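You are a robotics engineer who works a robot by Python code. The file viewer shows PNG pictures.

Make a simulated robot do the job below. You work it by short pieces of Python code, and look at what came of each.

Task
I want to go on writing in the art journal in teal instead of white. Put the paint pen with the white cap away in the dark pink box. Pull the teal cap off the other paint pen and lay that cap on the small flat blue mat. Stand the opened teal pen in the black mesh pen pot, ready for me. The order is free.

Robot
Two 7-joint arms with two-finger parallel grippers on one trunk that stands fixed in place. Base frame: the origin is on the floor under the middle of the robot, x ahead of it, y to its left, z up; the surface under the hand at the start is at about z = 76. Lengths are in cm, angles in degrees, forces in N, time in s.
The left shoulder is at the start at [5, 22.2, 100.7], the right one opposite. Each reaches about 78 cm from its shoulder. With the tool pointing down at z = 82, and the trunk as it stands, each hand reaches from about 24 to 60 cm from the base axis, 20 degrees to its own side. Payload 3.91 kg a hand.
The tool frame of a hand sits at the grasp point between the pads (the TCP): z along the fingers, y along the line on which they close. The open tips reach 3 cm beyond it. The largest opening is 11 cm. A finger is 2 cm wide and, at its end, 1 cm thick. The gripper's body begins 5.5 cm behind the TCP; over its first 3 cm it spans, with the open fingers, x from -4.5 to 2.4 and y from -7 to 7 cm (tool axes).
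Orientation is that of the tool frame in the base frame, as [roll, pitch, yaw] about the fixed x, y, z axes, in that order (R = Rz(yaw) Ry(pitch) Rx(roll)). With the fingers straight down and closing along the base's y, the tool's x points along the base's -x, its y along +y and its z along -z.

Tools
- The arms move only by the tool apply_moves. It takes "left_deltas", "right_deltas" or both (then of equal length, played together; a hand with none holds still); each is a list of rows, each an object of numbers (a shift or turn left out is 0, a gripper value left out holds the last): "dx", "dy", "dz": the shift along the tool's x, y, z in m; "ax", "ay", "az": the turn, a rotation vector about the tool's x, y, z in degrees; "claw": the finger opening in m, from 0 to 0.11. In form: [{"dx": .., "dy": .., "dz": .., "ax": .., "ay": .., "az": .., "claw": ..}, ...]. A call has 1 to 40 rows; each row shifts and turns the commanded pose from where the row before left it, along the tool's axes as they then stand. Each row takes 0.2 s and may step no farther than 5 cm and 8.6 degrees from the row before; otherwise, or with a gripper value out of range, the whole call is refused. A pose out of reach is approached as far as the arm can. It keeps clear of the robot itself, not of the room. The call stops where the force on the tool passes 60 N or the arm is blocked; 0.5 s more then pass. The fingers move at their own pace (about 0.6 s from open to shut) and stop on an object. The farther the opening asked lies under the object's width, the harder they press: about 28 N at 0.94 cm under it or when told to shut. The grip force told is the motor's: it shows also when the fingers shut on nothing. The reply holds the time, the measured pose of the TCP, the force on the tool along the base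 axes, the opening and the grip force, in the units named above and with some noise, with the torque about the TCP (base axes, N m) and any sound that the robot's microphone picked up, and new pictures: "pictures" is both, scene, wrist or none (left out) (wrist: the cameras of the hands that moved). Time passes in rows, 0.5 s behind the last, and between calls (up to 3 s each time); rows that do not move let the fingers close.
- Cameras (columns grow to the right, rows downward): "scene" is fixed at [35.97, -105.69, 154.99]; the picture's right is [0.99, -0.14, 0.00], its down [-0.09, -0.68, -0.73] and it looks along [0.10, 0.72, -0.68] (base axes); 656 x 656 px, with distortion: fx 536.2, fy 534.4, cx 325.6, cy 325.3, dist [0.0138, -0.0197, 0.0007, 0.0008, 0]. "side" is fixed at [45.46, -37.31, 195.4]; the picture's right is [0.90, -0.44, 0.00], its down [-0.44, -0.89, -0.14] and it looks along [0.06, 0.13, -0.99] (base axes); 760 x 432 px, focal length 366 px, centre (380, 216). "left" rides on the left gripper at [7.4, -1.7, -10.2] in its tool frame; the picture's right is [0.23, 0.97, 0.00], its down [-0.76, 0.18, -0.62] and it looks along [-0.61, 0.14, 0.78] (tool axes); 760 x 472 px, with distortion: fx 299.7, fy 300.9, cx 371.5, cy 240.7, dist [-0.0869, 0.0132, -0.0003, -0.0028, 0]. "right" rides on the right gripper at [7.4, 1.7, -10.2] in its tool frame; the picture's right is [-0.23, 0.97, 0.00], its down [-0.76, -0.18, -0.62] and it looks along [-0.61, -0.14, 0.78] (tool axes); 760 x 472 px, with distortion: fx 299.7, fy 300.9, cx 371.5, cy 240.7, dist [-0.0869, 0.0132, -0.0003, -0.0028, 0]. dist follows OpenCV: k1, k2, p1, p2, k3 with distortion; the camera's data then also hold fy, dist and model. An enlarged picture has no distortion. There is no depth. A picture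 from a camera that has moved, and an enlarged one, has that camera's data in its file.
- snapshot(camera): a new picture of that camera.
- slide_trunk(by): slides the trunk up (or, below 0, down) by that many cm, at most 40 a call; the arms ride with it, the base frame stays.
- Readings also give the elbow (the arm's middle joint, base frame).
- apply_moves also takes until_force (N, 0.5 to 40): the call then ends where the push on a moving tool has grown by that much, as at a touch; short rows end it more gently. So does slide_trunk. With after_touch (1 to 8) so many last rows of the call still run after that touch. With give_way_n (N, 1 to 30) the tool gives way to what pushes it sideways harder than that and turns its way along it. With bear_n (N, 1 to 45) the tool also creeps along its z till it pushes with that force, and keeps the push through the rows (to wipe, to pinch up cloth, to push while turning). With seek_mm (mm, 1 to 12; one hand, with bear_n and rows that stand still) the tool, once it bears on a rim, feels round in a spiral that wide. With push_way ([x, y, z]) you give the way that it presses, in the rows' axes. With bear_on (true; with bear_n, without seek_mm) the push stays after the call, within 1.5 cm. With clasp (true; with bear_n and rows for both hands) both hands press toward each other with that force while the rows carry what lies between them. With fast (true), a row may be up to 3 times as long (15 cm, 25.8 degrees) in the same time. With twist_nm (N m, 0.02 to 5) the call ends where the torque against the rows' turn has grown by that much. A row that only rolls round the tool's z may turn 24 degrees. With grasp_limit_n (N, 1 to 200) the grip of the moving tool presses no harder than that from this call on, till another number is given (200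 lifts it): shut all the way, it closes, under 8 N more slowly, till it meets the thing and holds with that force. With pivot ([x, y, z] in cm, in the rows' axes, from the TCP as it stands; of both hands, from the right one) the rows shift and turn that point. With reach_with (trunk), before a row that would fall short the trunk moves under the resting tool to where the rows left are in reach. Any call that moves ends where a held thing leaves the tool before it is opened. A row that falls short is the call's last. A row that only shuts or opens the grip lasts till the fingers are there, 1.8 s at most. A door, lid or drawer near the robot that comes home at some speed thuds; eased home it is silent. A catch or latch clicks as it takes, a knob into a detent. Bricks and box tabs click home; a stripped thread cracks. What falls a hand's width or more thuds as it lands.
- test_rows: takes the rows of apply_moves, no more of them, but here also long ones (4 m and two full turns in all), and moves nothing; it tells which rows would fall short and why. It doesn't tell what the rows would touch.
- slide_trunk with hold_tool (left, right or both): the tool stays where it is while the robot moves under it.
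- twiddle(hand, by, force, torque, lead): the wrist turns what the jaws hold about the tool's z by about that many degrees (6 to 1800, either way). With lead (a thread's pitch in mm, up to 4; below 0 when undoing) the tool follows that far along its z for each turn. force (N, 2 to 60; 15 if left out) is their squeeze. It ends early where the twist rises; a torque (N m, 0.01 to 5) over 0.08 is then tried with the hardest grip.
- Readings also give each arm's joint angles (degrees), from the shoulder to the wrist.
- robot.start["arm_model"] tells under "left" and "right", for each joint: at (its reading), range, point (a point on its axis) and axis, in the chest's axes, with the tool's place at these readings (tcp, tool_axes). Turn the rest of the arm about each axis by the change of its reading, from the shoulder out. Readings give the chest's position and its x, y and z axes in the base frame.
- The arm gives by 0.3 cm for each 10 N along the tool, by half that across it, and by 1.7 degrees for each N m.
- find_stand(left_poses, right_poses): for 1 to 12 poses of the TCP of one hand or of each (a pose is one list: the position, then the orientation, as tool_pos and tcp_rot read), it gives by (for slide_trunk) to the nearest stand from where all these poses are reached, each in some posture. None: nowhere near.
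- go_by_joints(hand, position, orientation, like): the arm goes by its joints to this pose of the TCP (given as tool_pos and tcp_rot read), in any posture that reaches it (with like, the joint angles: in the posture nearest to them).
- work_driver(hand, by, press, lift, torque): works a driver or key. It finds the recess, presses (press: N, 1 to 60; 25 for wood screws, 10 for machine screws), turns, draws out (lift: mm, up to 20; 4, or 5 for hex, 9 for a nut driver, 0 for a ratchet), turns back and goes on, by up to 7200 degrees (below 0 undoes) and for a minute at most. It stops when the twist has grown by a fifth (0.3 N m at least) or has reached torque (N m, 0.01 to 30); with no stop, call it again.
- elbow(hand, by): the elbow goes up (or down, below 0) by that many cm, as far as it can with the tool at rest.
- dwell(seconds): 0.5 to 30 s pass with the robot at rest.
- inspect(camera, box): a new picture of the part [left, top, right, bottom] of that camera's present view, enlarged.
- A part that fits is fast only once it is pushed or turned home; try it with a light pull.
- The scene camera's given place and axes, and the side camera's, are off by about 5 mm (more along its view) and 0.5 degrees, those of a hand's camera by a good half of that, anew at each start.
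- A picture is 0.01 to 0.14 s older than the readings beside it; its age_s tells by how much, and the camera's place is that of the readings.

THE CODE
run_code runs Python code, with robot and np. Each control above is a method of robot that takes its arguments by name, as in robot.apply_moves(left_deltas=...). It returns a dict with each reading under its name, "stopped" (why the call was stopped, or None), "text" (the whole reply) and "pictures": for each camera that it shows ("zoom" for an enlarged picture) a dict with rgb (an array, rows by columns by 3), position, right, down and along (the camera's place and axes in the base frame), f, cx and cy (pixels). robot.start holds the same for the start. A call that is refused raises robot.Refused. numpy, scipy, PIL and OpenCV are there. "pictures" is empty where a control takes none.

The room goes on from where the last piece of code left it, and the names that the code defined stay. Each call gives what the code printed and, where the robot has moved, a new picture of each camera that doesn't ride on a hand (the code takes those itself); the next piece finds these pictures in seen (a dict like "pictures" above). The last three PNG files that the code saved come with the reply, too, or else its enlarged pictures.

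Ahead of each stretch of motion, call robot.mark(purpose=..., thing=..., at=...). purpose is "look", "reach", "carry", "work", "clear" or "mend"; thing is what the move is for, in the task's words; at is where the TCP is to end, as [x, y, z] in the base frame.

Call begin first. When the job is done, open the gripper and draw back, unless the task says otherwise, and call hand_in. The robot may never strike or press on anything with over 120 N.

Request:
begin()

```text
The code runs in /workdir/runs/start0.
time_s: 0.0
left_tool_pos: [40.2, -2.65, 115.99]
left_tcp_rot: [179.9, 0.0, -180.0]
left_ft_force: [0.3, -0.1, 0.9]
left_moment: [0.02, 0.0, 0.03]
left_width: 10.98
left_gripper_force: 0.1
left_joint angles: [134.9, -3.0, -91.7, 48.4, -51.3, 115.2, -120.3]
left_elbow: [26.27, 18.66, 121.6]
right_tool_pos: [34.31, -29.89, 114.53]
right_tcp_rot: [180.0, 0.1, 180.0]
right_ft_force: [0.2, 0.0, 0.1]
right_moment: [-0.03, -0.02, 0.02]
right_width: 10.98
right_gripper_force: 0.1
right_joint angles: [-9.4, 136.9, 40.2, 88.6, -41.0, 109.2, -151.2]
right_elbow: [10.41, -41.81, 122.63]
trunk travel left (down, up): [-24.9, 23.4]
chest position: [-0.11, -0.04, 100.73]
chest axes: [[1.0, 0.0, 0.0], [0.0, 1.0, 0.0], [0.0, 0.0, 1.0]]
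at 0 s; pictures: scene, side
```

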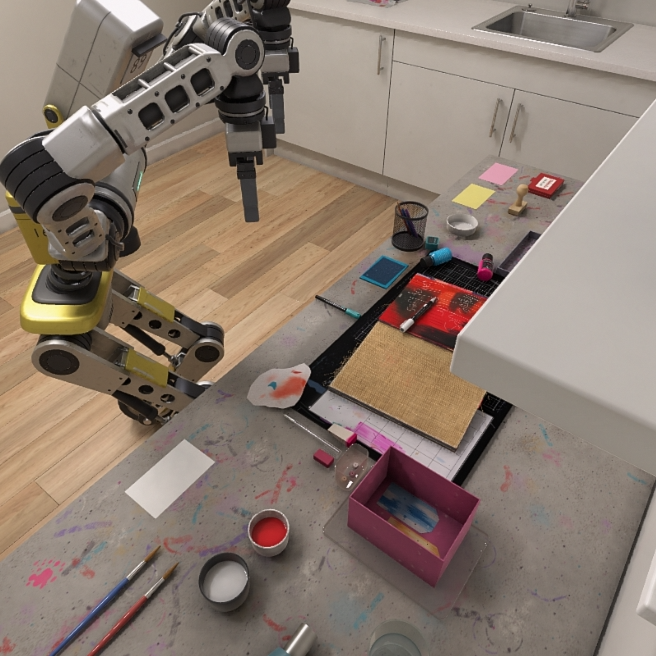

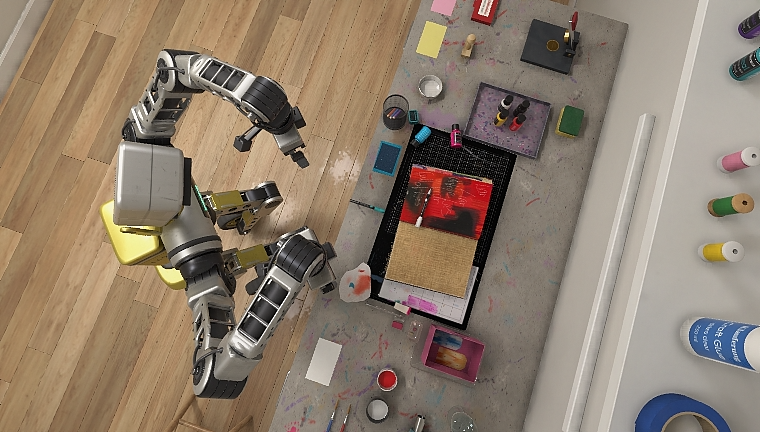

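```python
import numpy as np, cv2, json
from PIL import Image
print(robot.start.keys())
for k,v in robot.start['pictures'].items():
    print(k,{a:b for a,b in v.items() if a!='rgb'})
print(robot.start['arm_model'])
def save(p,name):
    Image.fromarray(p['rgb']).save(name)
Z={}
def zoom(cam,box,name):
    r=robot.inspect(camera=cam,box=box)
    p=r['pictures']['zoom']; Z[name]=p; save(p,name+'.png')
    print(name,p['rgb'].shape,{a:b for a,b in p.items() if a!='rgb'})
    return p
zoom('scene',[300,180,500,380],'sc1')
zoom('side',[330,80,500,250],'sd1')
zoom('scene',[300,260,400,350],'sc2')
```

```text
dict_keys(['stopped', 'text', 'time_s', 'left_tool_pos', 'left_tcp_rot', 'left_ft_force', 'left_moment', 'left_width', 'left_gripper_force', 'left_joint angles', 'left_elbow', 'right_tool_pos', 'right_tcp_rot', 'right_ft_force', 'right_moment', 'right_width', 'right_gripper_force', 'right_joint angles', 'right_elbow', 'trunk travel left (down, up)', 'chest position', 'chest axes', 'pictures', 'arm_model'])
scene {'position': array([  35.97, -105.69,  154.99]), 'right': array([ 0.9907, -0.1358,  0.    ]), 'down': array([-0.0929, -0.6775, -0.7296]), 'along': array([ 0.0991,  0.7229, -0.6839]), 'f': 536.2, 'cx': 325.6, 'cy': 325.3, 'fy': 534.4, 'dist': array([ 0.0138, -0.0197,  0.0007,  0.0008,  0.    ]), 'model': 'radial', 'age_s': 0.123}
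right {'position': array([ 26.87, -28.06, 124.87]), 'right': array([0.2273, 0.9739, 0.0014]), 'down': array([ 0.7619, -0.1787,  0.6225]), 'along': array([ 0.6065, -0.1405, -0.7826]), 'f': 299.7, 'cx': 371.5, 'cy': 240.7, 'fy': 300.9, 'dist': array([-0.0869,  0.0132, -0.0003, -0.0028,  0.    ]), 'model': 'radial', 'age_s': 0.105}
left {'position': array([ 32.95,  -4.35, 126.17]), 'right': array([-2.288e-01,  9.735e-01,  5.000e-04]), 'down': array([0.7623, 0.1788, 0.622 ]), 'along': array([ 0.6054,  0.1427, -0.783 ]), 'f': 299.7, 'cx': 371.5, 'cy': 240.7, 'fy': 300.9, 'dist': array([-0.0869,  0.0132, -0.0003, -0.0028,  0.    ]), 'model': 'radial', 'age_s': 0.121}
side {'position': array([ 45.46, -37.31, 195.4 ]), 'right': array([ 0.8974, -0.4412,  0.    ]), 'down': array([-0.4365, -0.888 , -0.1445]), 'along': array([ 0.0638,  0.1297, -0.9895]), 'f': 366.4, 'cx': 380.0, 'cy': 216.0, 'age_s': 0.108}
{'left': {'at': [134.94, -2.98, -91.69, 48.38, -51.29, 115.16, -120.32], 'range': [[-66.0, 170.0], [-23.0, 147.0], [-147.0, 147.0], [2.0, 144.0], [-164.0, 164.0], [-115.0, 115.0], [-172.0, 172.0]], 'point': [[5.0, 15.78, 0.0], [5.0, 22.22, 0.0], [11.31, 21.76, 6.3], [26.01, 18.68, 20.88], [31.3, 12.73, 25.93], [40.26, -2.56, 34.26], [40.26, -2.56, 28.76]], 'axis': [[0.0, -1.0, 0.0], [-0.7064, 0.0, 0.7079], [-0.7069, 0.0521, -0.7054], [0.7071, 0.0295, -0.7065], [-0.4576, 0.7808, -0.4255], [0.8629, 0.5054, -0.0005], [0.0003, 0.0005, 1.0]], 'slides': [False, False, False, False, False, False, False], 'tcp': [40.26, -2.57, 15.26], 'tool_axes': [[-1.0, -0.0008, 0.0003], [-0.0008, 1.0, -0.0005], [-0.0003, -0.0005, -1.0]]}, 'right': {'at': [-9.36, 136.94, 40.24, 88.59, -40.97, 109.18, -151.18], 'range': [[-66.0, 170.0], [-23.0, 147.0], [-147.0, 147.0], [2.0, 144.0], [-164.0, 164.0], [-115.0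, 115.0], [-172.0, 172.0]], 'point': [[5.0, -15.78, 0.0], [5.0, -22.22, 0.0], [6.06, -28.32, 6.44], [10.19, -41.6, 22.08], [18.01, -38.8, 26.53], [34.22, -29.89, 32.97], [34.22, -29.89, 27.47]], 'axis': [[0.0, -1.0, 0.0], [-0.9867, 0.0, 0.1627], [0.1189, -0.6828, 0.7209], [-0.5525, 0.5577, 0.6194], [0.8277, 0.4549, 0.3287], [-0.4818, 0.8763, 0.0002], [0.0001, 0.0003, -1.0]], 'slides': [False, False, False, False, False, False, False], 'tcp': [34.22, -29.88, 13.97], 'tool_axes': [[-1.0, 0.0003, -0.0001], [0.0003, 1.0, 0.0003], [0.0001, 0.0003, -1.0]]}}
sc1 (656, 656, 3) {'position': array([  35.97, -105.69,  154.99]), 'right': array([ 0.9907, -0.1358,  0.    ]), 'down': array([-0.0929, -0.6775, -0.7296]), 'along': array([ 0.0991,  0.7229, -0.6839]), 'f': 1753.5, 'cx': 85.2, 'cy': 476.5, 'age_s': 0.123}
sd1 (432, 760, 3) {'position': array([ 45.46, -37.31, 195.4 ]), 'right': array([ 0.8974, -0.4412,  0.    ]), 'down': array([-0.4365, -0.888 , -0.1445]), 'along': array([ 0.0638,  0.1297, -0.9895]), 'f': 931.0, 'cx': 291.1, 'cy': 345.6, 'age_s': 0.108}
sc2 (656, 656, 3) {'position': array([  35.97, -105.69,  154.99]), 'right': array([ 0.9907, -0.1358,  0.    ]), 'down': array([-0.0929, -0.6775, -0.7296]), 'along': array([ 0.0991,  0.7229, -0.6839]), 'f': 3518.6, 'cx': 168.1, 'cy': 461.6, 'age_s': 0.123}
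at 0 s; pictures: sc1.png, sd1.png, sc2.png
```

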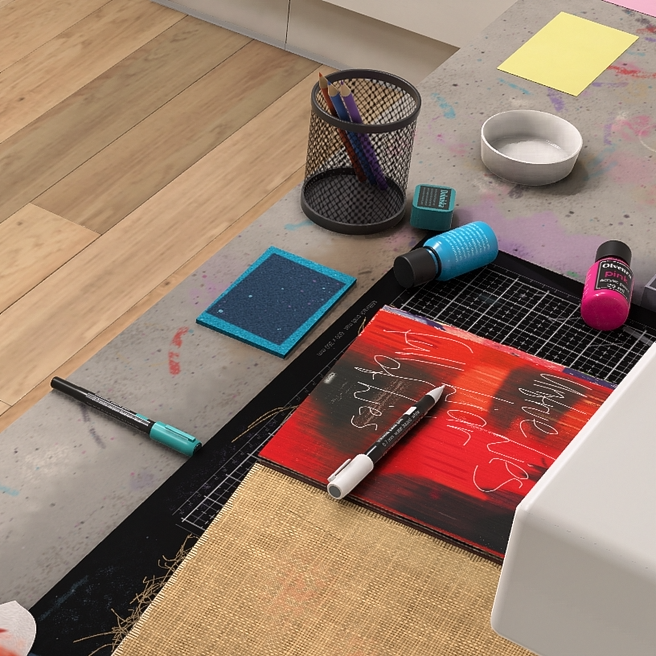

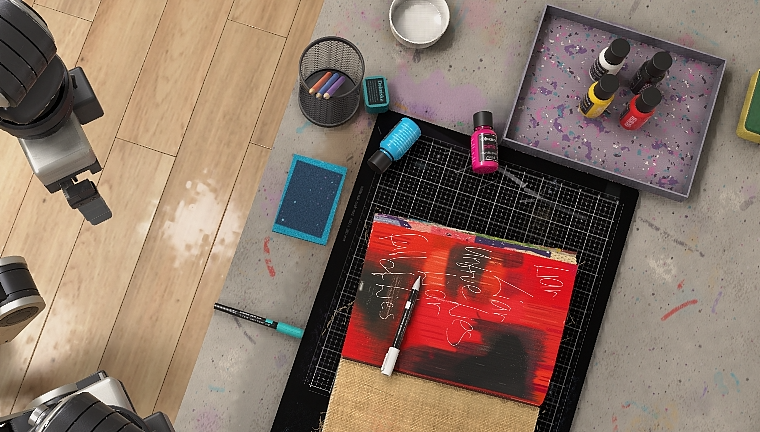

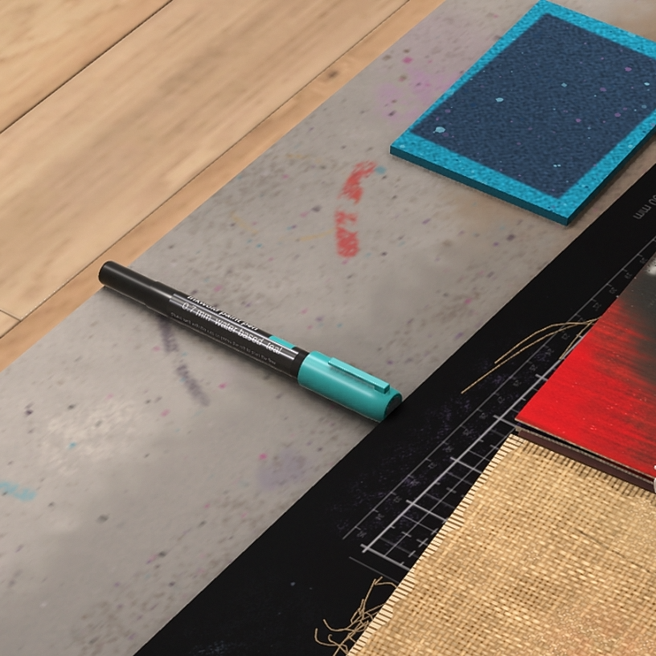

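```python
S=robot.start['pictures']
save(S['left'],'l0.png'); save(S['right'],'r0.png')
zoom('scene',[320,420,510,610],'sc3')
```

```text
sc3 (656, 656, 3) {'position': array([  35.97, -105.69,  154.99]), 'right': array([ 0.9907, -0.1358,  0.    ]), 'down': array([-0.0929, -0.6775, -0.7296]), 'along': array([ 0.0991,  0.7229, -0.6839]), 'f': 1851.4, 'cx': 20.2, 'cy': -327.1, 'age_s': 0.123}
at 0 s; pictures: l0.png, r0.png, sc3.png
```

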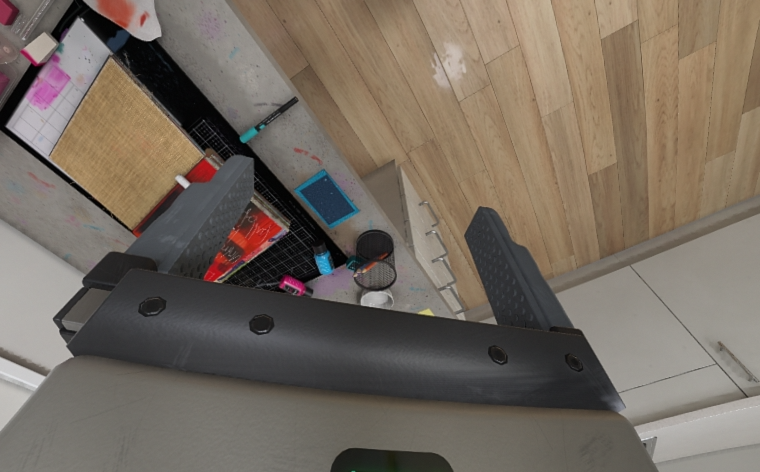

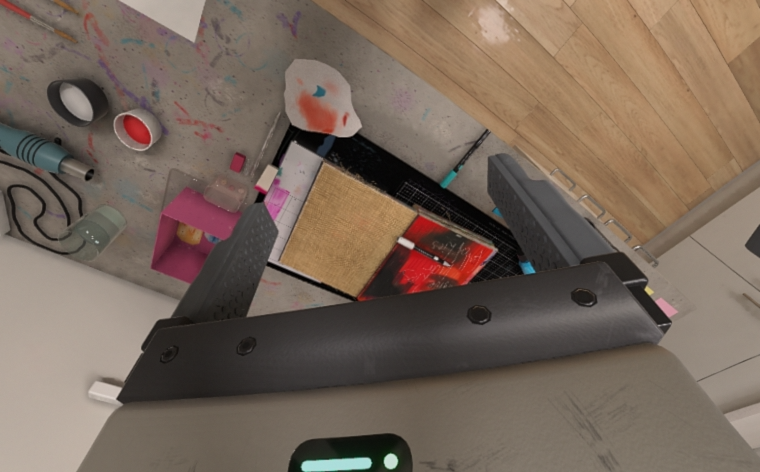

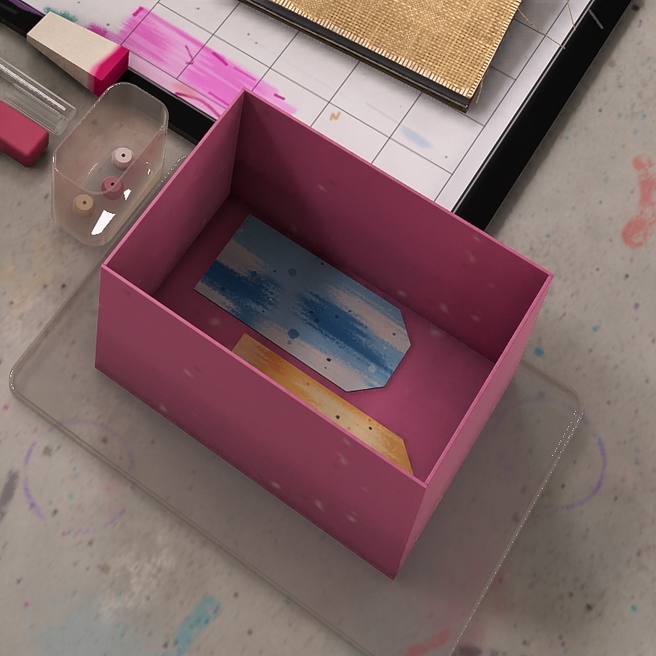

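```python
zoom('side',[335,180,455,248],'sd2')
zoom('scene',[380,275,460,355],'sc4')
zoom('side',[380,300,530,400],'sd3')
```

```text
sd2 (432, 760, 3) {'position': array([ 45.46, -37.31, 195.4 ]), 'right': array([ 0.8974, -0.4412,  0.    ]), 'down': array([-0.4365, -0.888 , -0.1445]), 'along': array([ 0.0638,  0.1297, -0.9895]), 'f': 2320.3, 'cx': 285.0, 'cy': 228.7, 'age_s': 0.108}
sc4 (656, 656, 3) {'position': array([  35.97, -105.69,  154.99]), 'right': array([ 0.9907, -0.1358,  0.    ]), 'down': array([-0.0929, -0.6775, -0.7296]), 'along': array([ 0.0991,  0.7229, -0.6839]), 'f': 4382.9, 'cx': -442.9, 'cy': 412.2, 'age_s': 0.123}
sd3 (432, 760, 3) {'position': array([ 45.46, -37.31, 195.4 ]), 'right': array([ 0.8974, -0.4412,  0.    ]), 'down': array([-0.4365, -0.888 , -0.1445]), 'along': array([ 0.0638,  0.1297, -0.9895]), 'f': 1582.7, 'cx': 56.0, 'cy': -362.9, 'age_s': 0.108}
at 0 s; pictures: sd2.png, sc4.png, sd3.png
```

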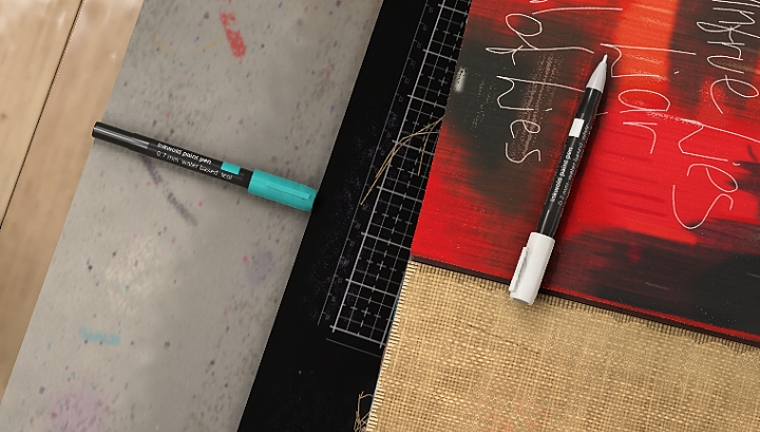

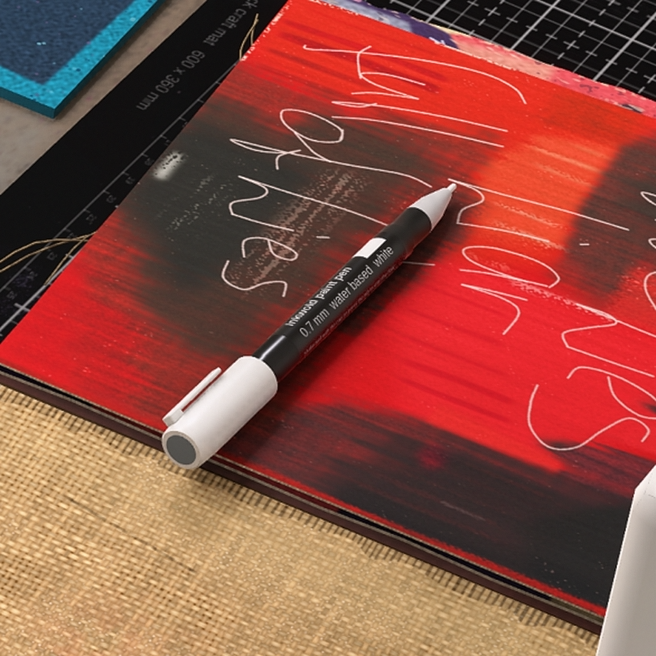

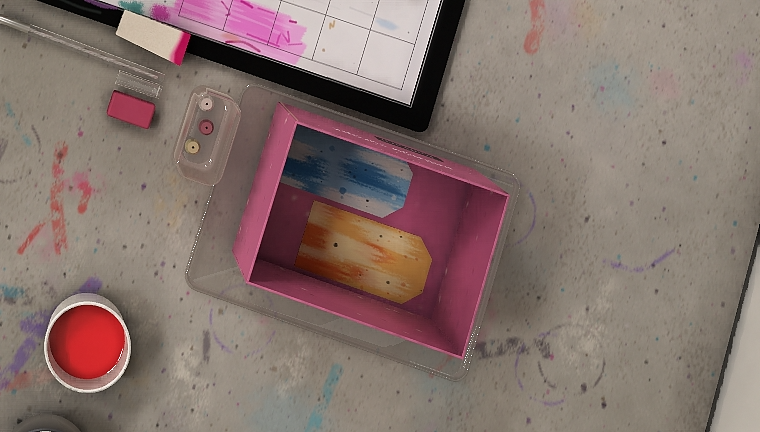

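```python
zoom('left',[210,80,330,160],'l1')
zoom('right',[370,110,530,280],'r1')
zoom('left',[280,160,430,300],'l2')
```

```text
l1 (473, 760, 3) {'position': array([ 32.95,  -4.35, 126.17]), 'right': array([-2.288e-01,  9.735e-01,  5.000e-04]), 'down': array([0.7623, 0.1788, 0.622 ]), 'along': array([ 0.6054,  0.1427, -0.783 ]), 'f': 1633.3, 'cx': 953.5, 'cy': 913.7, 'age_s': 0.121}
r1 (473, 760, 3) {'position': array([ 26.87, -28.06, 124.87]), 'right': array([0.2273, 0.9739, 0.0014]), 'down': array([ 0.7619, -0.1787,  0.6225]), 'along': array([ 0.6065, -0.1405, -0.7826]), 'f': 802.6, 'cx': 159.2, 'cy': 364.3, 'age_s': 0.105}
l2 (473, 760, 3) {'position': array([ 32.95,  -4.35, 126.17]), 'right': array([-2.288e-01,  9.735e-01,  5.000e-04]), 'down': array([0.7623, 0.1788, 0.622 ]), 'along': array([ 0.6054,  0.1427, -0.783 ]), 'f': 1004.1, 'cx': 435.6, 'cy': 272.4, 'age_s': 0.121}
at 0 s; pictures: l1.png, r1.png, l2.png
```

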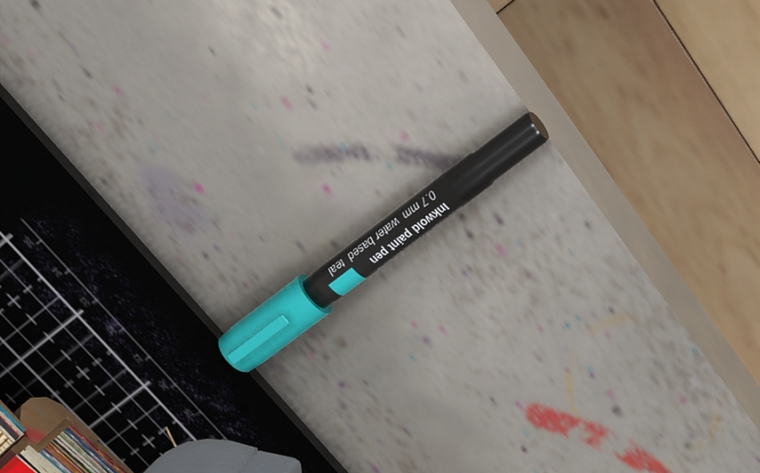

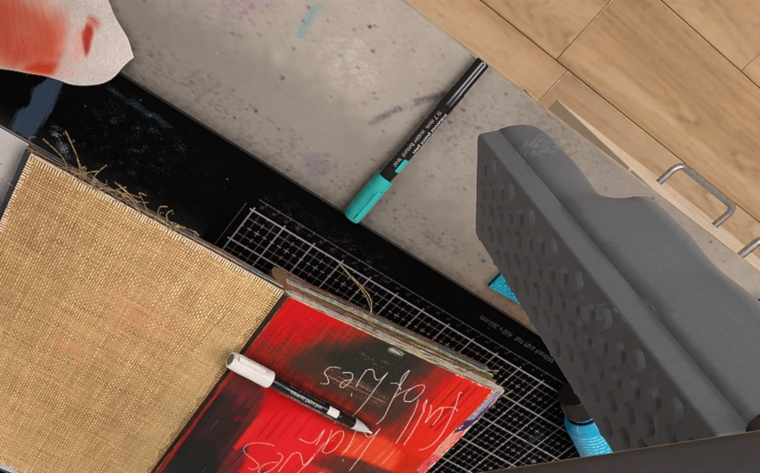

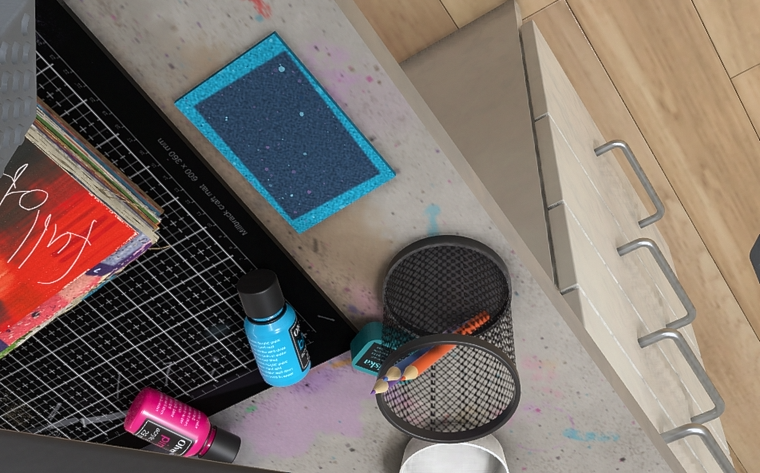

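```python
zoom('scene',[365,185,455,275],'sc5')
zoom('side',[345,85,455,185],'sd4')
```

```text
sc5 (656, 656, 3) {'position': array([  35.97, -105.69,  154.99]), 'right': array([ 0.9907, -0.1358,  0.    ]), 'down': array([-0.0929, -0.6775, -0.7296]), 'along': array([ 0.0991,  0.7229, -0.6839]), 'f': 3896.4, 'cx': -284.5, 'cy': 1022.4, 'age_s': 0.123}
sd4 (432, 760, 3) {'position': array([ 45.46, -37.31, 195.4 ]), 'right': array([ 0.8974, -0.4412,  0.    ]), 'down': array([-0.4365, -0.888 , -0.1445]), 'along': array([ 0.0638,  0.1297, -0.9895]), 'f': 1582.7, 'cx': 293.6, 'cy': 565.9, 'age_s': 0.108}
at 0 s; pictures: sc5.png, sd4.png
```

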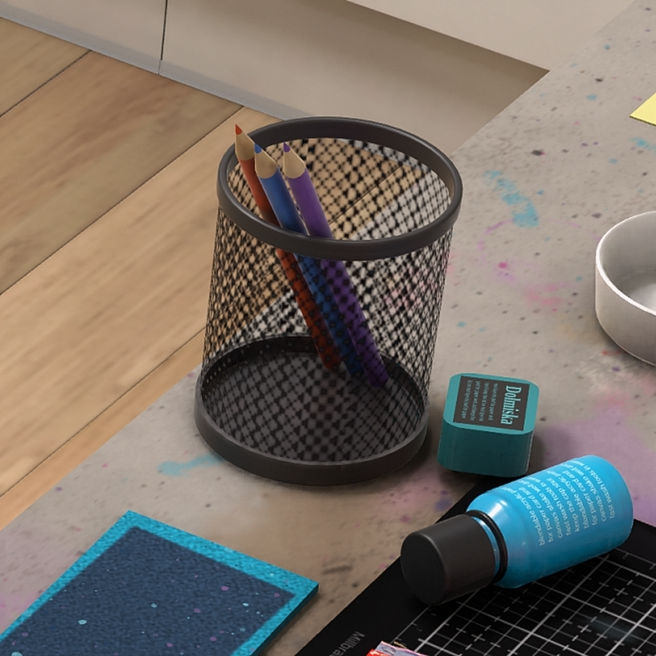

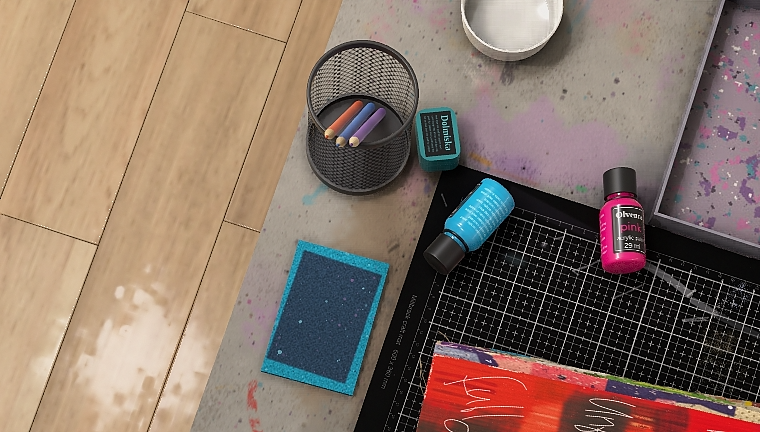

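```python
def ray(p,u,v):
    if 'dist' in p and p.get('dist') is not None:
        K=np.array([[p['f'],0,p['cx']],[0,p.get('fy',p['f']),p['cy']],[0,0,1]])
        x,y=cv2.undistortPoints(np.array([[[u,v]]],float),K,np.array(p['dist'],float))[0,0]
    else:
        x=(u-p['cx'])/p['f'];y=(v-p['cy'])/p['f']
    d=np.array(p['along'])+x*np.array(p['right'])+y*np.array(p['down'])
    return np.array(p['position'],float),d/np.linalg.norm(d)
def P(n): return Z[n] if isinstance(n,str) else n
def onz(n,u,v,z):
    o,d=ray(P(n),u,v); return o+d*(z-o[2])/d[2]
def tri(*obs):
    A=np.zeros((3,3));b=np.zeros(3);R=[]
    for n,u,v in obs:
        o,d=ray(P(n),u,v);M=np.eye(3)-np.outer(d,d);A+=M;b+=M@o;R.append((o,M))
    x=np.linalg.solve(A,b)
    return x.round(2),[round(float(np.linalg.norm(M@(x-o))),2) for o,M in R]
def proj(n,X):
    p=P(n);d=np.array(X,float)-p['position']
    x=d@p['right']/(d@p['along']);y=d@p['down']/(d@p['along'])
    if p.get('dist') is not None:
        k1,k2,p1,p2,k3=p['dist'];r2=x*x+y*y;s=1+k1*r2+k2*r2*r2+k3*r2**3
        x,y=x*s+2*p1*x*y+p2*(r2+2*x*x),y*s+p1*(r2+2*y*y)+2*p2*x*y
    return np.array([p['cx']+p['f']*x,p['cy']+p.get('fy',p['f'])*y])
np.set_printoptions(precision=2,suppress=True)
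print('teal butt',tri(('sc2',104,272),('sd2',95,130),('l1',540,125),('r1',483,62)))
print('teal cap end',tri(('sc2',394,406),('sd2',314,199),('l1',232,357),('r1',351,217)))
print('teal cap mouth',tri(('sc2',305,366),('sd2',251,181),('l1',316,294),('r1',384,179)))
print('white tip',tri(('sc4',455,185),('sd2',606,55),('r1',375,435)))
print('white cap end',tri(('sc4',180,449),('sd2',521,299),('r1',230,360)))
print('white cap mouth',tri(('sc4',259,374),('sd2',542,236),('r1',271,379)))
print('mat',tri(('sc1',270,246),('sd4',299,240),('l2',396,175)),tri(('sc1',356,278),('sd4',389,264),('l2',300,233)),tri(('sc1',283,354),('sd4',352,395),('l2',175,103)),tri(('sc1',196,319),('sd4',262,370),('l2',275,32)))
print('pot rim',tri(('sc5',340,181),('sd4',363,92),('l2',448,390)))
print('pot base',tri(('sc5',313,408),('sd4',359,146),('l2',446,287)))
print('pencil tips',tri(('sc5',237,124),('sd4',325,138),('l2',403,379)),tri(('sc5',256,144),('sd4',338,147),('l2',384,381)),tri(('sc5',286,142),('sd4',351,147),('l2',371,394)))
print('box top',tri(('sc3',245,89),('sd3',297,123)),tri(('sc3',553,275),('sd3',508,195)),tri(('sc3',427,485),('sd3',463,358)),tri(('sc3',102,266),('sd3',249,283)))
print('box bottom',tri(('sc3',96,366),('sd3',234,252)),onz('sc3',394,578,76.3))
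```

```text
teal butt (array([ 46.46, -12.89,  76.57]), [0.07, 0.19, 0.16, 0.06])
teal cap end (array([ 55.02, -21.34,  76.84]), [0.08, 0.32, 0.26, 0.21])
teal cap mouth (array([ 52.54, -18.98,  76.85]), [0.09, 0.24, 0.13, 0.08])
white tip (array([ 71.34, -21.59,  80.7 ]), [0.1, 0.12, 0.12])
white cap end (array([ 61.68, -30.84,  80.99]), [0.07, 0.23, 0.22])
white cap mouth (array([ 64.18, -28.4 ,  80.87]), [0.07, 0.11, 0.15])
mat (array([64.84,  0.98, 76.44]), [0.07, 0.25, 0.2]) (array([70.29, -3.89, 76.47]), [0.08, 0.26, 0.2]) (array([ 62.96, -12.  ,  76.54]), [0.08, 0.24, 0.19]) (array([57.59, -7.13, 76.42]), [0.04, 0.25, 0.22])
pot rim (array([72.55,  5.98, 85.66]), [0.05, 0.32, 0.3])
pot base (array([72.52,  5.84, 76.53]), [0.09, 0.21, 0.24])
pencil tips (array([67.61,  2.33, 90.36]), [0.12, 0.27, 0.18]) (array([68.13,  1.45, 90.14]), [0.09, 0.22, 0.16]) (array([68.91,  0.94, 90.43]), [0.1, 0.23, 0.16])
box top (array([ 52.5 , -59.78,  84.73]), [0.08, 0.08]) (array([ 63.11, -70.25,  84.53]), [0.06, 0.06]) (array([ 55.4 , -78.  ,  84.72]), [0.11, 0.11]) (array([ 44.78, -67.5 ,  84.83]), [0.16, 0.16])
box bottom (array([ 44.76, -67.5 ,  76.13]), [0.15, 0.15]) [ 55.16 -78.14  76.3 ]
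at 0 s; pictures: none, as the robot has not moved
```

```python
zoom('scene',[170,40,360,230],'g1')
zoom('side',[220,70,330,180],'g2')
zoom('side',[260,215,350,305],'g3')
from scipy.spatial.transform import Rotation as Rot
AM=robot.start['arm_model']
def fk(h,q,chest=(-0.11,-0.04,100.73),all=False):
    m=AM[h];T=np.eye(4);pts=[]
    for i in range(7):
        a=np.array(m['axis'][i]);a=a/np.linalg.norm(a);p=np.array(m['point'][i])
        pts.append((T@np.r_[p,1])[:3]+chest)
        R=Rot.from_rotvec(a*np.radians(q[i]-m['at'][i])).as_matrix()
        Ti=np.eye(4);Ti[:3,:3]=R;Ti[:3,3]=p-R@p;T=T@Ti
    pos=(T@np.r_[m['tcp'],1])[:3]+chest;R=T[:3,:3]@np.array(m['tool_axes']).T
    return (pos,R,np.array(pts)) if all else (pos,R)
for h in ['left','right']:
    for e in [2,10,20,30,40,50]:
        q=[0,0,0,e,0,0,0];pos,R,pts=fk(h,q,all=True)
        print(h,e,np.linalg.norm(pts[5]-pts[1]).round(2),pos)
    print(fk(h,[0]*7,all=True))
# shelf
for z in [110,120,125,130,135,140]:
    a=onz(S['scene'],457,340,z);b=onz(S['scene'],655,100,z);c=onz(S['side'],705,0,z);d=onz(S['side'],597,430,z)
    u=np.array([.7071,-.7071,0])
    print(z,a,b,c,d,[round(x@u,1) for x in (a,b,c,d)])
```

```text
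g1 (656, 656, 3) {'position': array([  35.97, -105.69,  154.99]), 'right': array([ 0.99, -0.14,  0.  ]), 'down': array([-0.09, -0.68, -0.73]), 'along': array([ 0.1 ,  0.72, -0.68]), 'f': 1846.5, 'cx': 536.7, 'cy': 985.2, 'age_s': 0.123}
g2 (432, 760, 3) {'position': array([ 45.46, -37.31, 195.4 ]), 'right': array([ 0.9 , -0.44,  0.  ]), 'down': array([-0.44, -0.89, -0.14]), 'along': array([ 0.06,  0.13, -0.99]), 'f': 1438.8, 'cx': 792.4, 'cy': 573.4, 'age_s': 0.108}
g3 (432, 760, 3) {'position': array([ 45.46, -37.31, 195.4 ]), 'right': array([ 0.9 , -0.44,  0.  ]), 'down': array([-0.44, -0.89, -0.14]), 'along': array([ 0.06,  0.13, -0.99]), 'f': 1758.6, 'cx': 740.0, 'cy': 4.8, 'age_s': 0.108}
left 2 58.62 [ 6.57 22.17 23.13]
left 10 58.69 [13.23 22.17 23.55]
left 20 58.37 [21.37 22.17 25.37]
left 30 57.6 [29.06 22.17 28.58]
left 40 56.4 [36.09 22.17 33.07]
left 50 54.77 [42.22 22.17 38.72]
(array([ 4.9 , 22.17, 23.17]), array([[-1., -0., -0.],
       [-0.,  1., -0.],
       [ 0., -0., -1.]]), array([[  4.89,  15.74, 100.73],
       [  4.89,  22.18, 100.73],
       [  4.89,  22.18,  91.8 ],
       [  6.89,  22.18,  70.96],
       [  4.89,  22.18,  61.75],
       [  4.89,  22.18,  42.17],
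       [  4.9 ,  22.18,  36.67]]))
right 2 58.62 [  6.55 -22.25  23.13]
right 10 58.69 [ 13.21 -22.25  23.55]
right 20 58.37 [ 21.35 -22.25  25.36]
right 30 57.6 [ 29.05 -22.25  28.57]
right 40 56.4 [ 36.07 -22.25  33.06]
right 50 54.77 [ 42.21 -22.25  38.7 ]
(array([  4.88, -22.25,  23.17]), array([[-1., -0., -0.],
       [-0.,  1., -0.],
       [ 0., -0., -1.]]), array([[  4.89, -15.82, 100.73],
       [  4.89, -22.26, 100.73],
       [  4.89, -22.26,  91.8 ],
       [  6.89, -22.26,  70.96],
       [  4.89, -22.25,  61.76],
       [  4.88, -22.25,  42.17],
       [  4.88, -22.25,  36.67]]))
110 [ 57.64 -62.8  110.  ] [124.98   4.81 110.  ] [150.96 -12.58 110.  ] [ 72.53 -89.02 110.  ] [np.float64(85.2), np.float64(85.0), np.float64(115.6), np.float64(114.2)]
120 [ 52.82 -72.33 120.  ] [105.2  -19.75 120.  ] [138.6  -15.48 120.  ] [ 69.36 -82.96 120.  ] [np.float64(88.5), np.float64(88.4), np.float64(109.0), np.float64(107.7)]
125 [ 50.41 -77.1  125.  ] [ 95.31 -32.03 125.  ] [132.43 -16.93 125.  ] [ 67.77 -79.94 125.  ] [np.float64(90.2), np.float64(90.0), np.float64(105.6), np.float64(104.4)]
130 [ 48.   -81.87 130.  ] [ 85.41 -44.31 130.  ] [126.25 -18.37 130.  ] [ 66.19 -76.91 130.  ] [np.float64(91.8), np.float64(91.7), np.float64(102.3), np.float64(101.2)]
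135 [ 45.6  -86.63 135.  ] [ 75.52 -56.59 135.  ] [120.07 -19.82 135.  ] [ 64.6  -73.88 135.  ] [np.float64(93.5), np.float64(93.4), np.float64(98.9), np.float64(97.9)]
140 [ 43.19 -91.4  140.  ] [ 65.63 -68.87 140.  ] [113.9  -21.27 140.  ] [ 63.02 -70.85 140.  ] [np.float64(95.2), np.float64(95.1), np.float64(95.6), np.float64(94.7)]
at 0 s; pictures: g1.png, g2.png, g3.png
```

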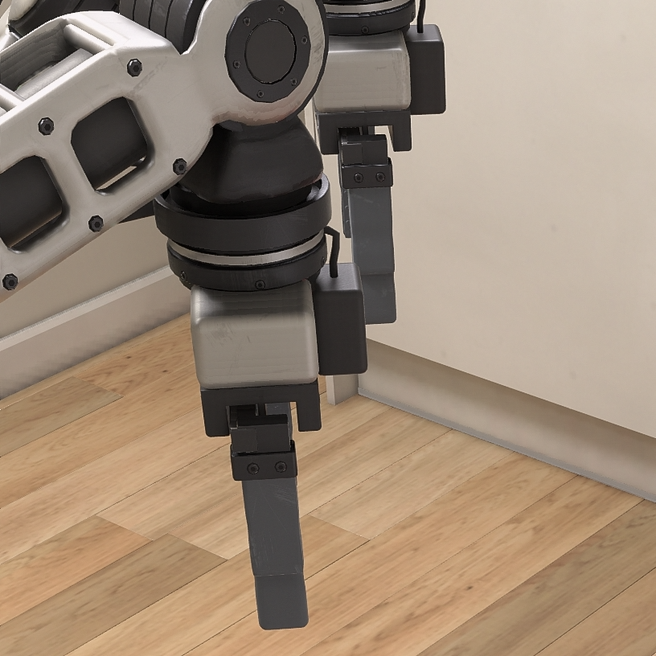

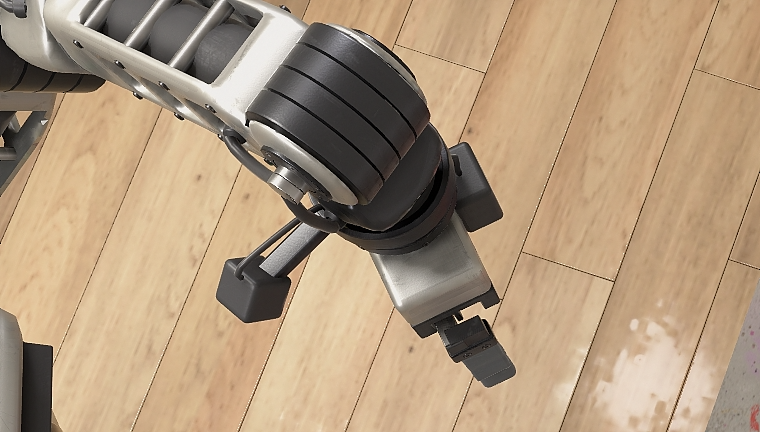

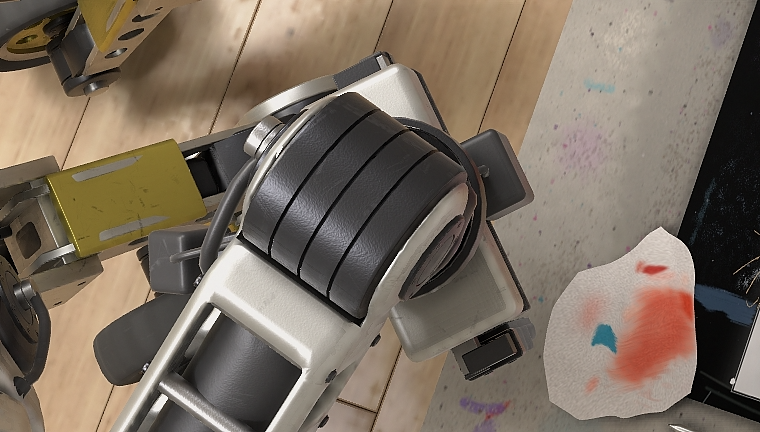

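```python
print('pencil feet',tri(('sc5',333,362),('sd4',358,104),('l2',488,316)),tri(('sc5',356,371),('sd4',372,106)),tri(('sc5',382,384),('sd4',384,111)))
# gripper body from left camera
def Rof(rot): return Rot.from_euler('xyz',rot,degrees=True).as_matrix()
RL=Rof(robot.start['left_tcp_rot']);pL=np.array(robot.start['left_tool_pos'])
for (u,v) in [(132,268),(578,329),(68,348),(626,408)]:
    o,d=ray(S['left'],u,v);o=RL.T@(o-pL);d=RL.T@d
    print('body',o+d*(2.4-o[0])/d[0])
for (u,v) in [(252,157),(232,155),(212,181),(190,184),(480,206),(497,210),(512,241),(527,247),(132,243),(575,328)]:
    o,d=ray(S['left'],u,v);o=RL.T@(o-pL);d=RL.T@d
    print('finger',o+d*(1.0-o[0])/d[0])
# pen widths in l1
for a,b in [((527,112),(549,140)),((398,207),(421,239)),((301,274),(329,314)),((220,337),(246,373))]:
    print('w',np.linalg.norm(onz('l1',*a,76.7)-onz('l1',*b,76.7)))
print('pot dia',np.linalg.norm(onz('l2',376,388,85.7)-onz('l2',521,388,85.7)),np.linalg.norm(onz('l2',382,388,85.7)-onz('l2',515,388,85.7)))
r=robot.test_rows(right_deltas=[{'dx':-0.19,'dy':0.10,'dz':0.27,'az':45}])
print(r['text']);print(r.keys())
zoom('left',[345,220,410,300],'l3')
zoom('side',[370,88,430,136],'sd5')
```

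```text
pencil feet (array([74.15,  9.06, 76.35]), [0.11, 0.24, 0.17]) (array([75.06,  8.84, 75.91]), [0.04, 0.04]) (array([75.8 ,  8.08, 75.79]), [0.01, 0.01])
body [ 2.4  -5.35 -6.16]
body [ 2.4   4.84 -5.93]
body [ 2.4  -5.31 -7.93]
body [ 2.4   4.92 -7.91]
finger [ 1.   -5.62  2.24]
finger [ 1.   -6.43  2.06]
finger [ 1.   -6.31 -0.3 ]
finger [ 1.   -6.9  -0.77]
finger [1.   5.24 2.21]
finger [1.   6.17 2.19]
finger [ 1.    5.98 -0.32]
finger [ 1.    6.64 -0.55]
finger [ 1.   -6.92 -4.14]
finger [ 1.    6.62 -4.68]
w 0.879530209248868
w 1.0085240026729363
w 1.2891086310742776
w 1.2033191495689857
pot dia 8.215527865843656 7.535622108349634
right hand would fall short: row 1 (row 1: joint 1, 2 at its end (1 is at the shoulder); short by 1.4 cm and 2.0 degrees; another posture of the arm reaches the last pose; with reach_with the robot looks for a place from which the rows are in reach)
dict_keys(['stopped', 'text', 'right hand would fall short', 'pictures'])
l3 (473, 760, 3) {'position': array([ 32.95,  -4.35, 126.17]), 'right': array([-0.23,  0.97,  0.  ]), 'down': array([0.76, 0.18, 0.62]), 'along': array([ 0.61,  0.14, -0.78]), 'f': 1768.6, 'cx': 343.9, 'cy': 122.0, 'age_s': 0.121}
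sd5 (432, 760, 3) {'position': array([ 45.46, -37.31, 195.4 ]), 'right': array([ 0.9 , -0.44,  0.  ]), 'down': array([-0.44, -0.89, -0.14]), 'along': array([ 0.06,  0.13, -0.99]), 'f': 3297.3, 'cx': 200.0, 'cy': 1152.0, 'age_s': 0.108}
at 0 s; pictures: scene, side, l3.png, sd5.png
```

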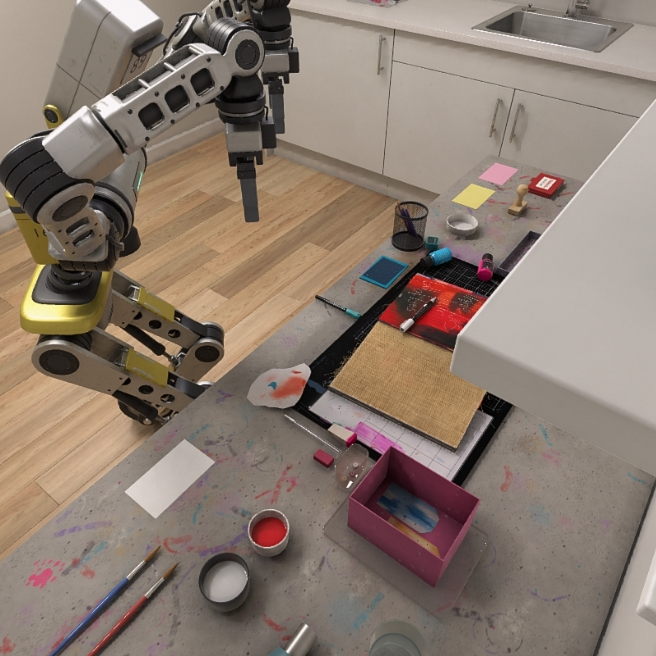

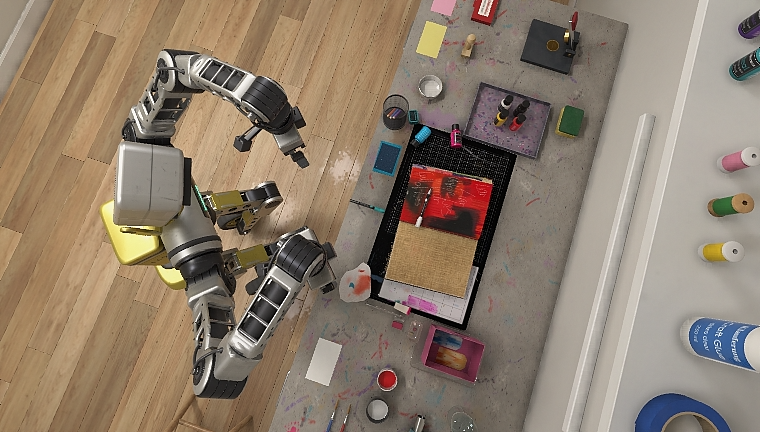

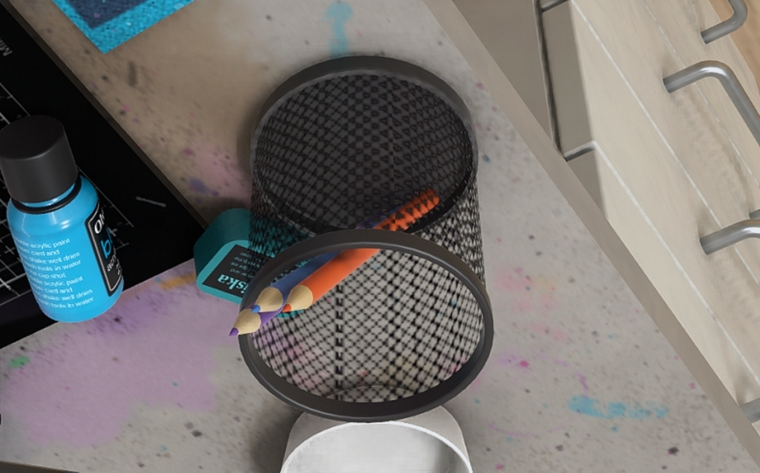

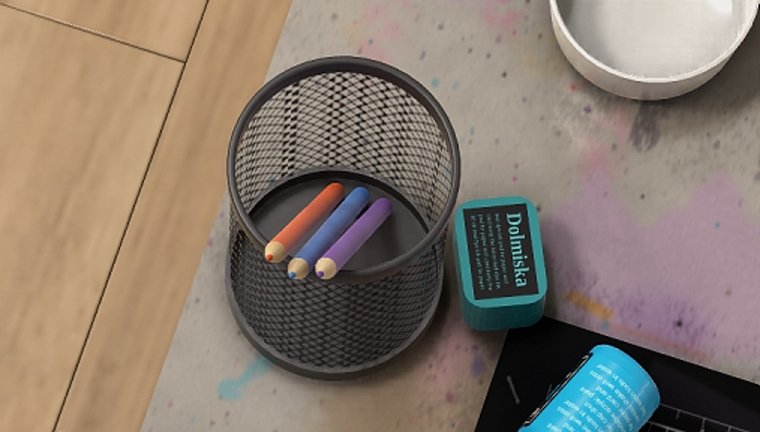

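```python
RR=Rof(robot.start['right_tcp_rot']);pR=np.array(robot.start['right_tool_pos'])
def draw(n,pts,name,r=3):
    im=P(n)['rgb'].copy()
    for X in pts:
        u=proj(n,X);cv2.circle(im,(int(round(u[0]*16)),int(round(u[1]*16))),r*16,(0,255,0),1,cv2.LINE_AA,4)
    Image.fromarray(im).save(name)
pts=[]
for (p,R) in [(pR,RR),(pL,RL)]:
    for sx in (-1,1):
        pts+= [p+R@np.array([sx,-6.5,3]),p+R@np.array([sx*2.4,-5.1,-5.5])]
draw('g1',pts,'d1.png');draw('g2',pts,'d2.png')
from scipy.optimize import least_squares
def ik(h,pos,R,q0,chest=(-0.11,-0.04,100.73),w=0.002):
    lo,hi=np.array(AM[h]['range']).T
    q0=np.clip(q0,lo+0.5,hi-0.5)
    def f(q):
        p,Rq=fk(h,q,chest)
        return np.r_[p-pos,np.degrees(Rot.from_matrix(Rq@R.T).as_rotvec())*0.5,w*(q-q0)]
    s=least_squares(f,q0,bounds=(lo,hi))
    return s.x,np.linalg.norm(s.fun[:6])
def Rz(a): return Rot.from_euler('z',a,degrees=True).as_matrix()
def Ry(a): return Rot.from_euler('y',a,degrees=True).as_matrix()
def Rx(a): return Rot.from_euler('x',a,degrees=True).as_matrix()
def down(head,tilt=0,roll=0):
    # tool x heads to 'head'; tilt>0: fingers point toward tool x heading; roll about the heading
    return Rz(head)@Rx(roll)@Ry(-tilt)@Rx(180)
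print(down(0,10))
Rg=down(135.4,8);pg=np.array([53.8,-20.1,88])
rng=np.random.default_rng(0)
lo,hi=np.array(AM['right']['range']).T
qs=np.array(robot.start['right_joint angles'])
for i in range(40):
    q,e=ik('right',pg,Rg,rng.uniform(lo,hi))
    if e<0.05:
        path=np.array([fk('right',qs+(q-qs)*t)[0] for t in np.linspace(0,1,21)])
        d=(pg-pR)/np.linalg.norm(pg-pR);dev=np.linalg.norm(np.cross(path-pR,d),axis=1).max()
        print(q.round(0),fk('right',q,all=True)[2][3],round(dev,1),path[:,2].min().round(1))
```

```text
[[ 0.98 -0.    0.17]
 [ 0.   -1.   -0.  ]
 [ 0.17  0.   -0.98]]
[ 123.   20. -145.   67.  146.  -74.   64.] [ 29.56 -31.18 114.94] 31.3 82.8
[ 124.  -20.  147.   67. -136.  -78.   23.] [ 29.43 -13.28 115.12] 68.3 70.3
[ 121.  -23.  139.   67. -129.  -81.   20.] [ 29.58 -11.83 113.83] 66.6 72.1
[ 121.  -23.  139.   67. -129.  -81.   20.] [ 29.58 -11.83 113.83] 66.6 72.1
[ 85.  30. -68.  67. -94. 108. -99.] [ 31.48 -35.71  99.18] 26.3 85.2
[  78.   27.  -53.   67.   74. -115.   79.] [ 31.82 -34.26  96.19] 41.0 85.8
[  99.   32.  -93.   67.  -76.   96. -100.] [ 30.83 -36.48 104.57] 24.9 85.5
[  78.   27.  -53.   67.   74. -115.   79.] [ 31.82 -34.26  96.19] 41.0 85.8
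[  78.   27.  -53.   67.   74. -115.   79.] [ 31.82 -34.26  96.19] 41.0 85.8
[  78.   27.  -53.   67.   74. -115.   79.] [ 31.82 -34.26  96.19] 41.0 85.8
[ 107.   31. -108.   67.  115.  -89.   77.] [ 30.46 -35.98 107.67] 35.8 85.9
[  95.   32.  -87.   67.  -81.   99. -100.] [ 31.   -36.48 103.14] 25.3 85.5
[ 124.  -20.  147.   67.   44.   78. -157.] [ 29.44 -13.28 115.11] 53.4 75.6
[  78.   27.  -53.   67. -106.  115. -101.] [ 31.82 -34.26  96.19] 27.3 84.8
[  78.   27.  -53.   67.   74. -115.   79.] [ 31.82 -34.26  96.19] 41.0 85.8
[ 121.  -23.  139.   67. -129.  -81.   20.] [ 29.58 -11.83 113.83] 66.6 72.1
[100.  32. -95.  67. 105. -95.  79.] [ 30.79 -36.47 104.89] 37.1 86.2
[  91.   32.  -78.   67.   94. -103.   81.] [ 31.21 -36.28 101.38] 38.6 86.2
[ 100.   32.  -96.   67.  -74.   94. -101.] [ 30.77 -36.44 105.11] 24.8 85.5
at 0 s; pictures: d1.png, d2.png
```

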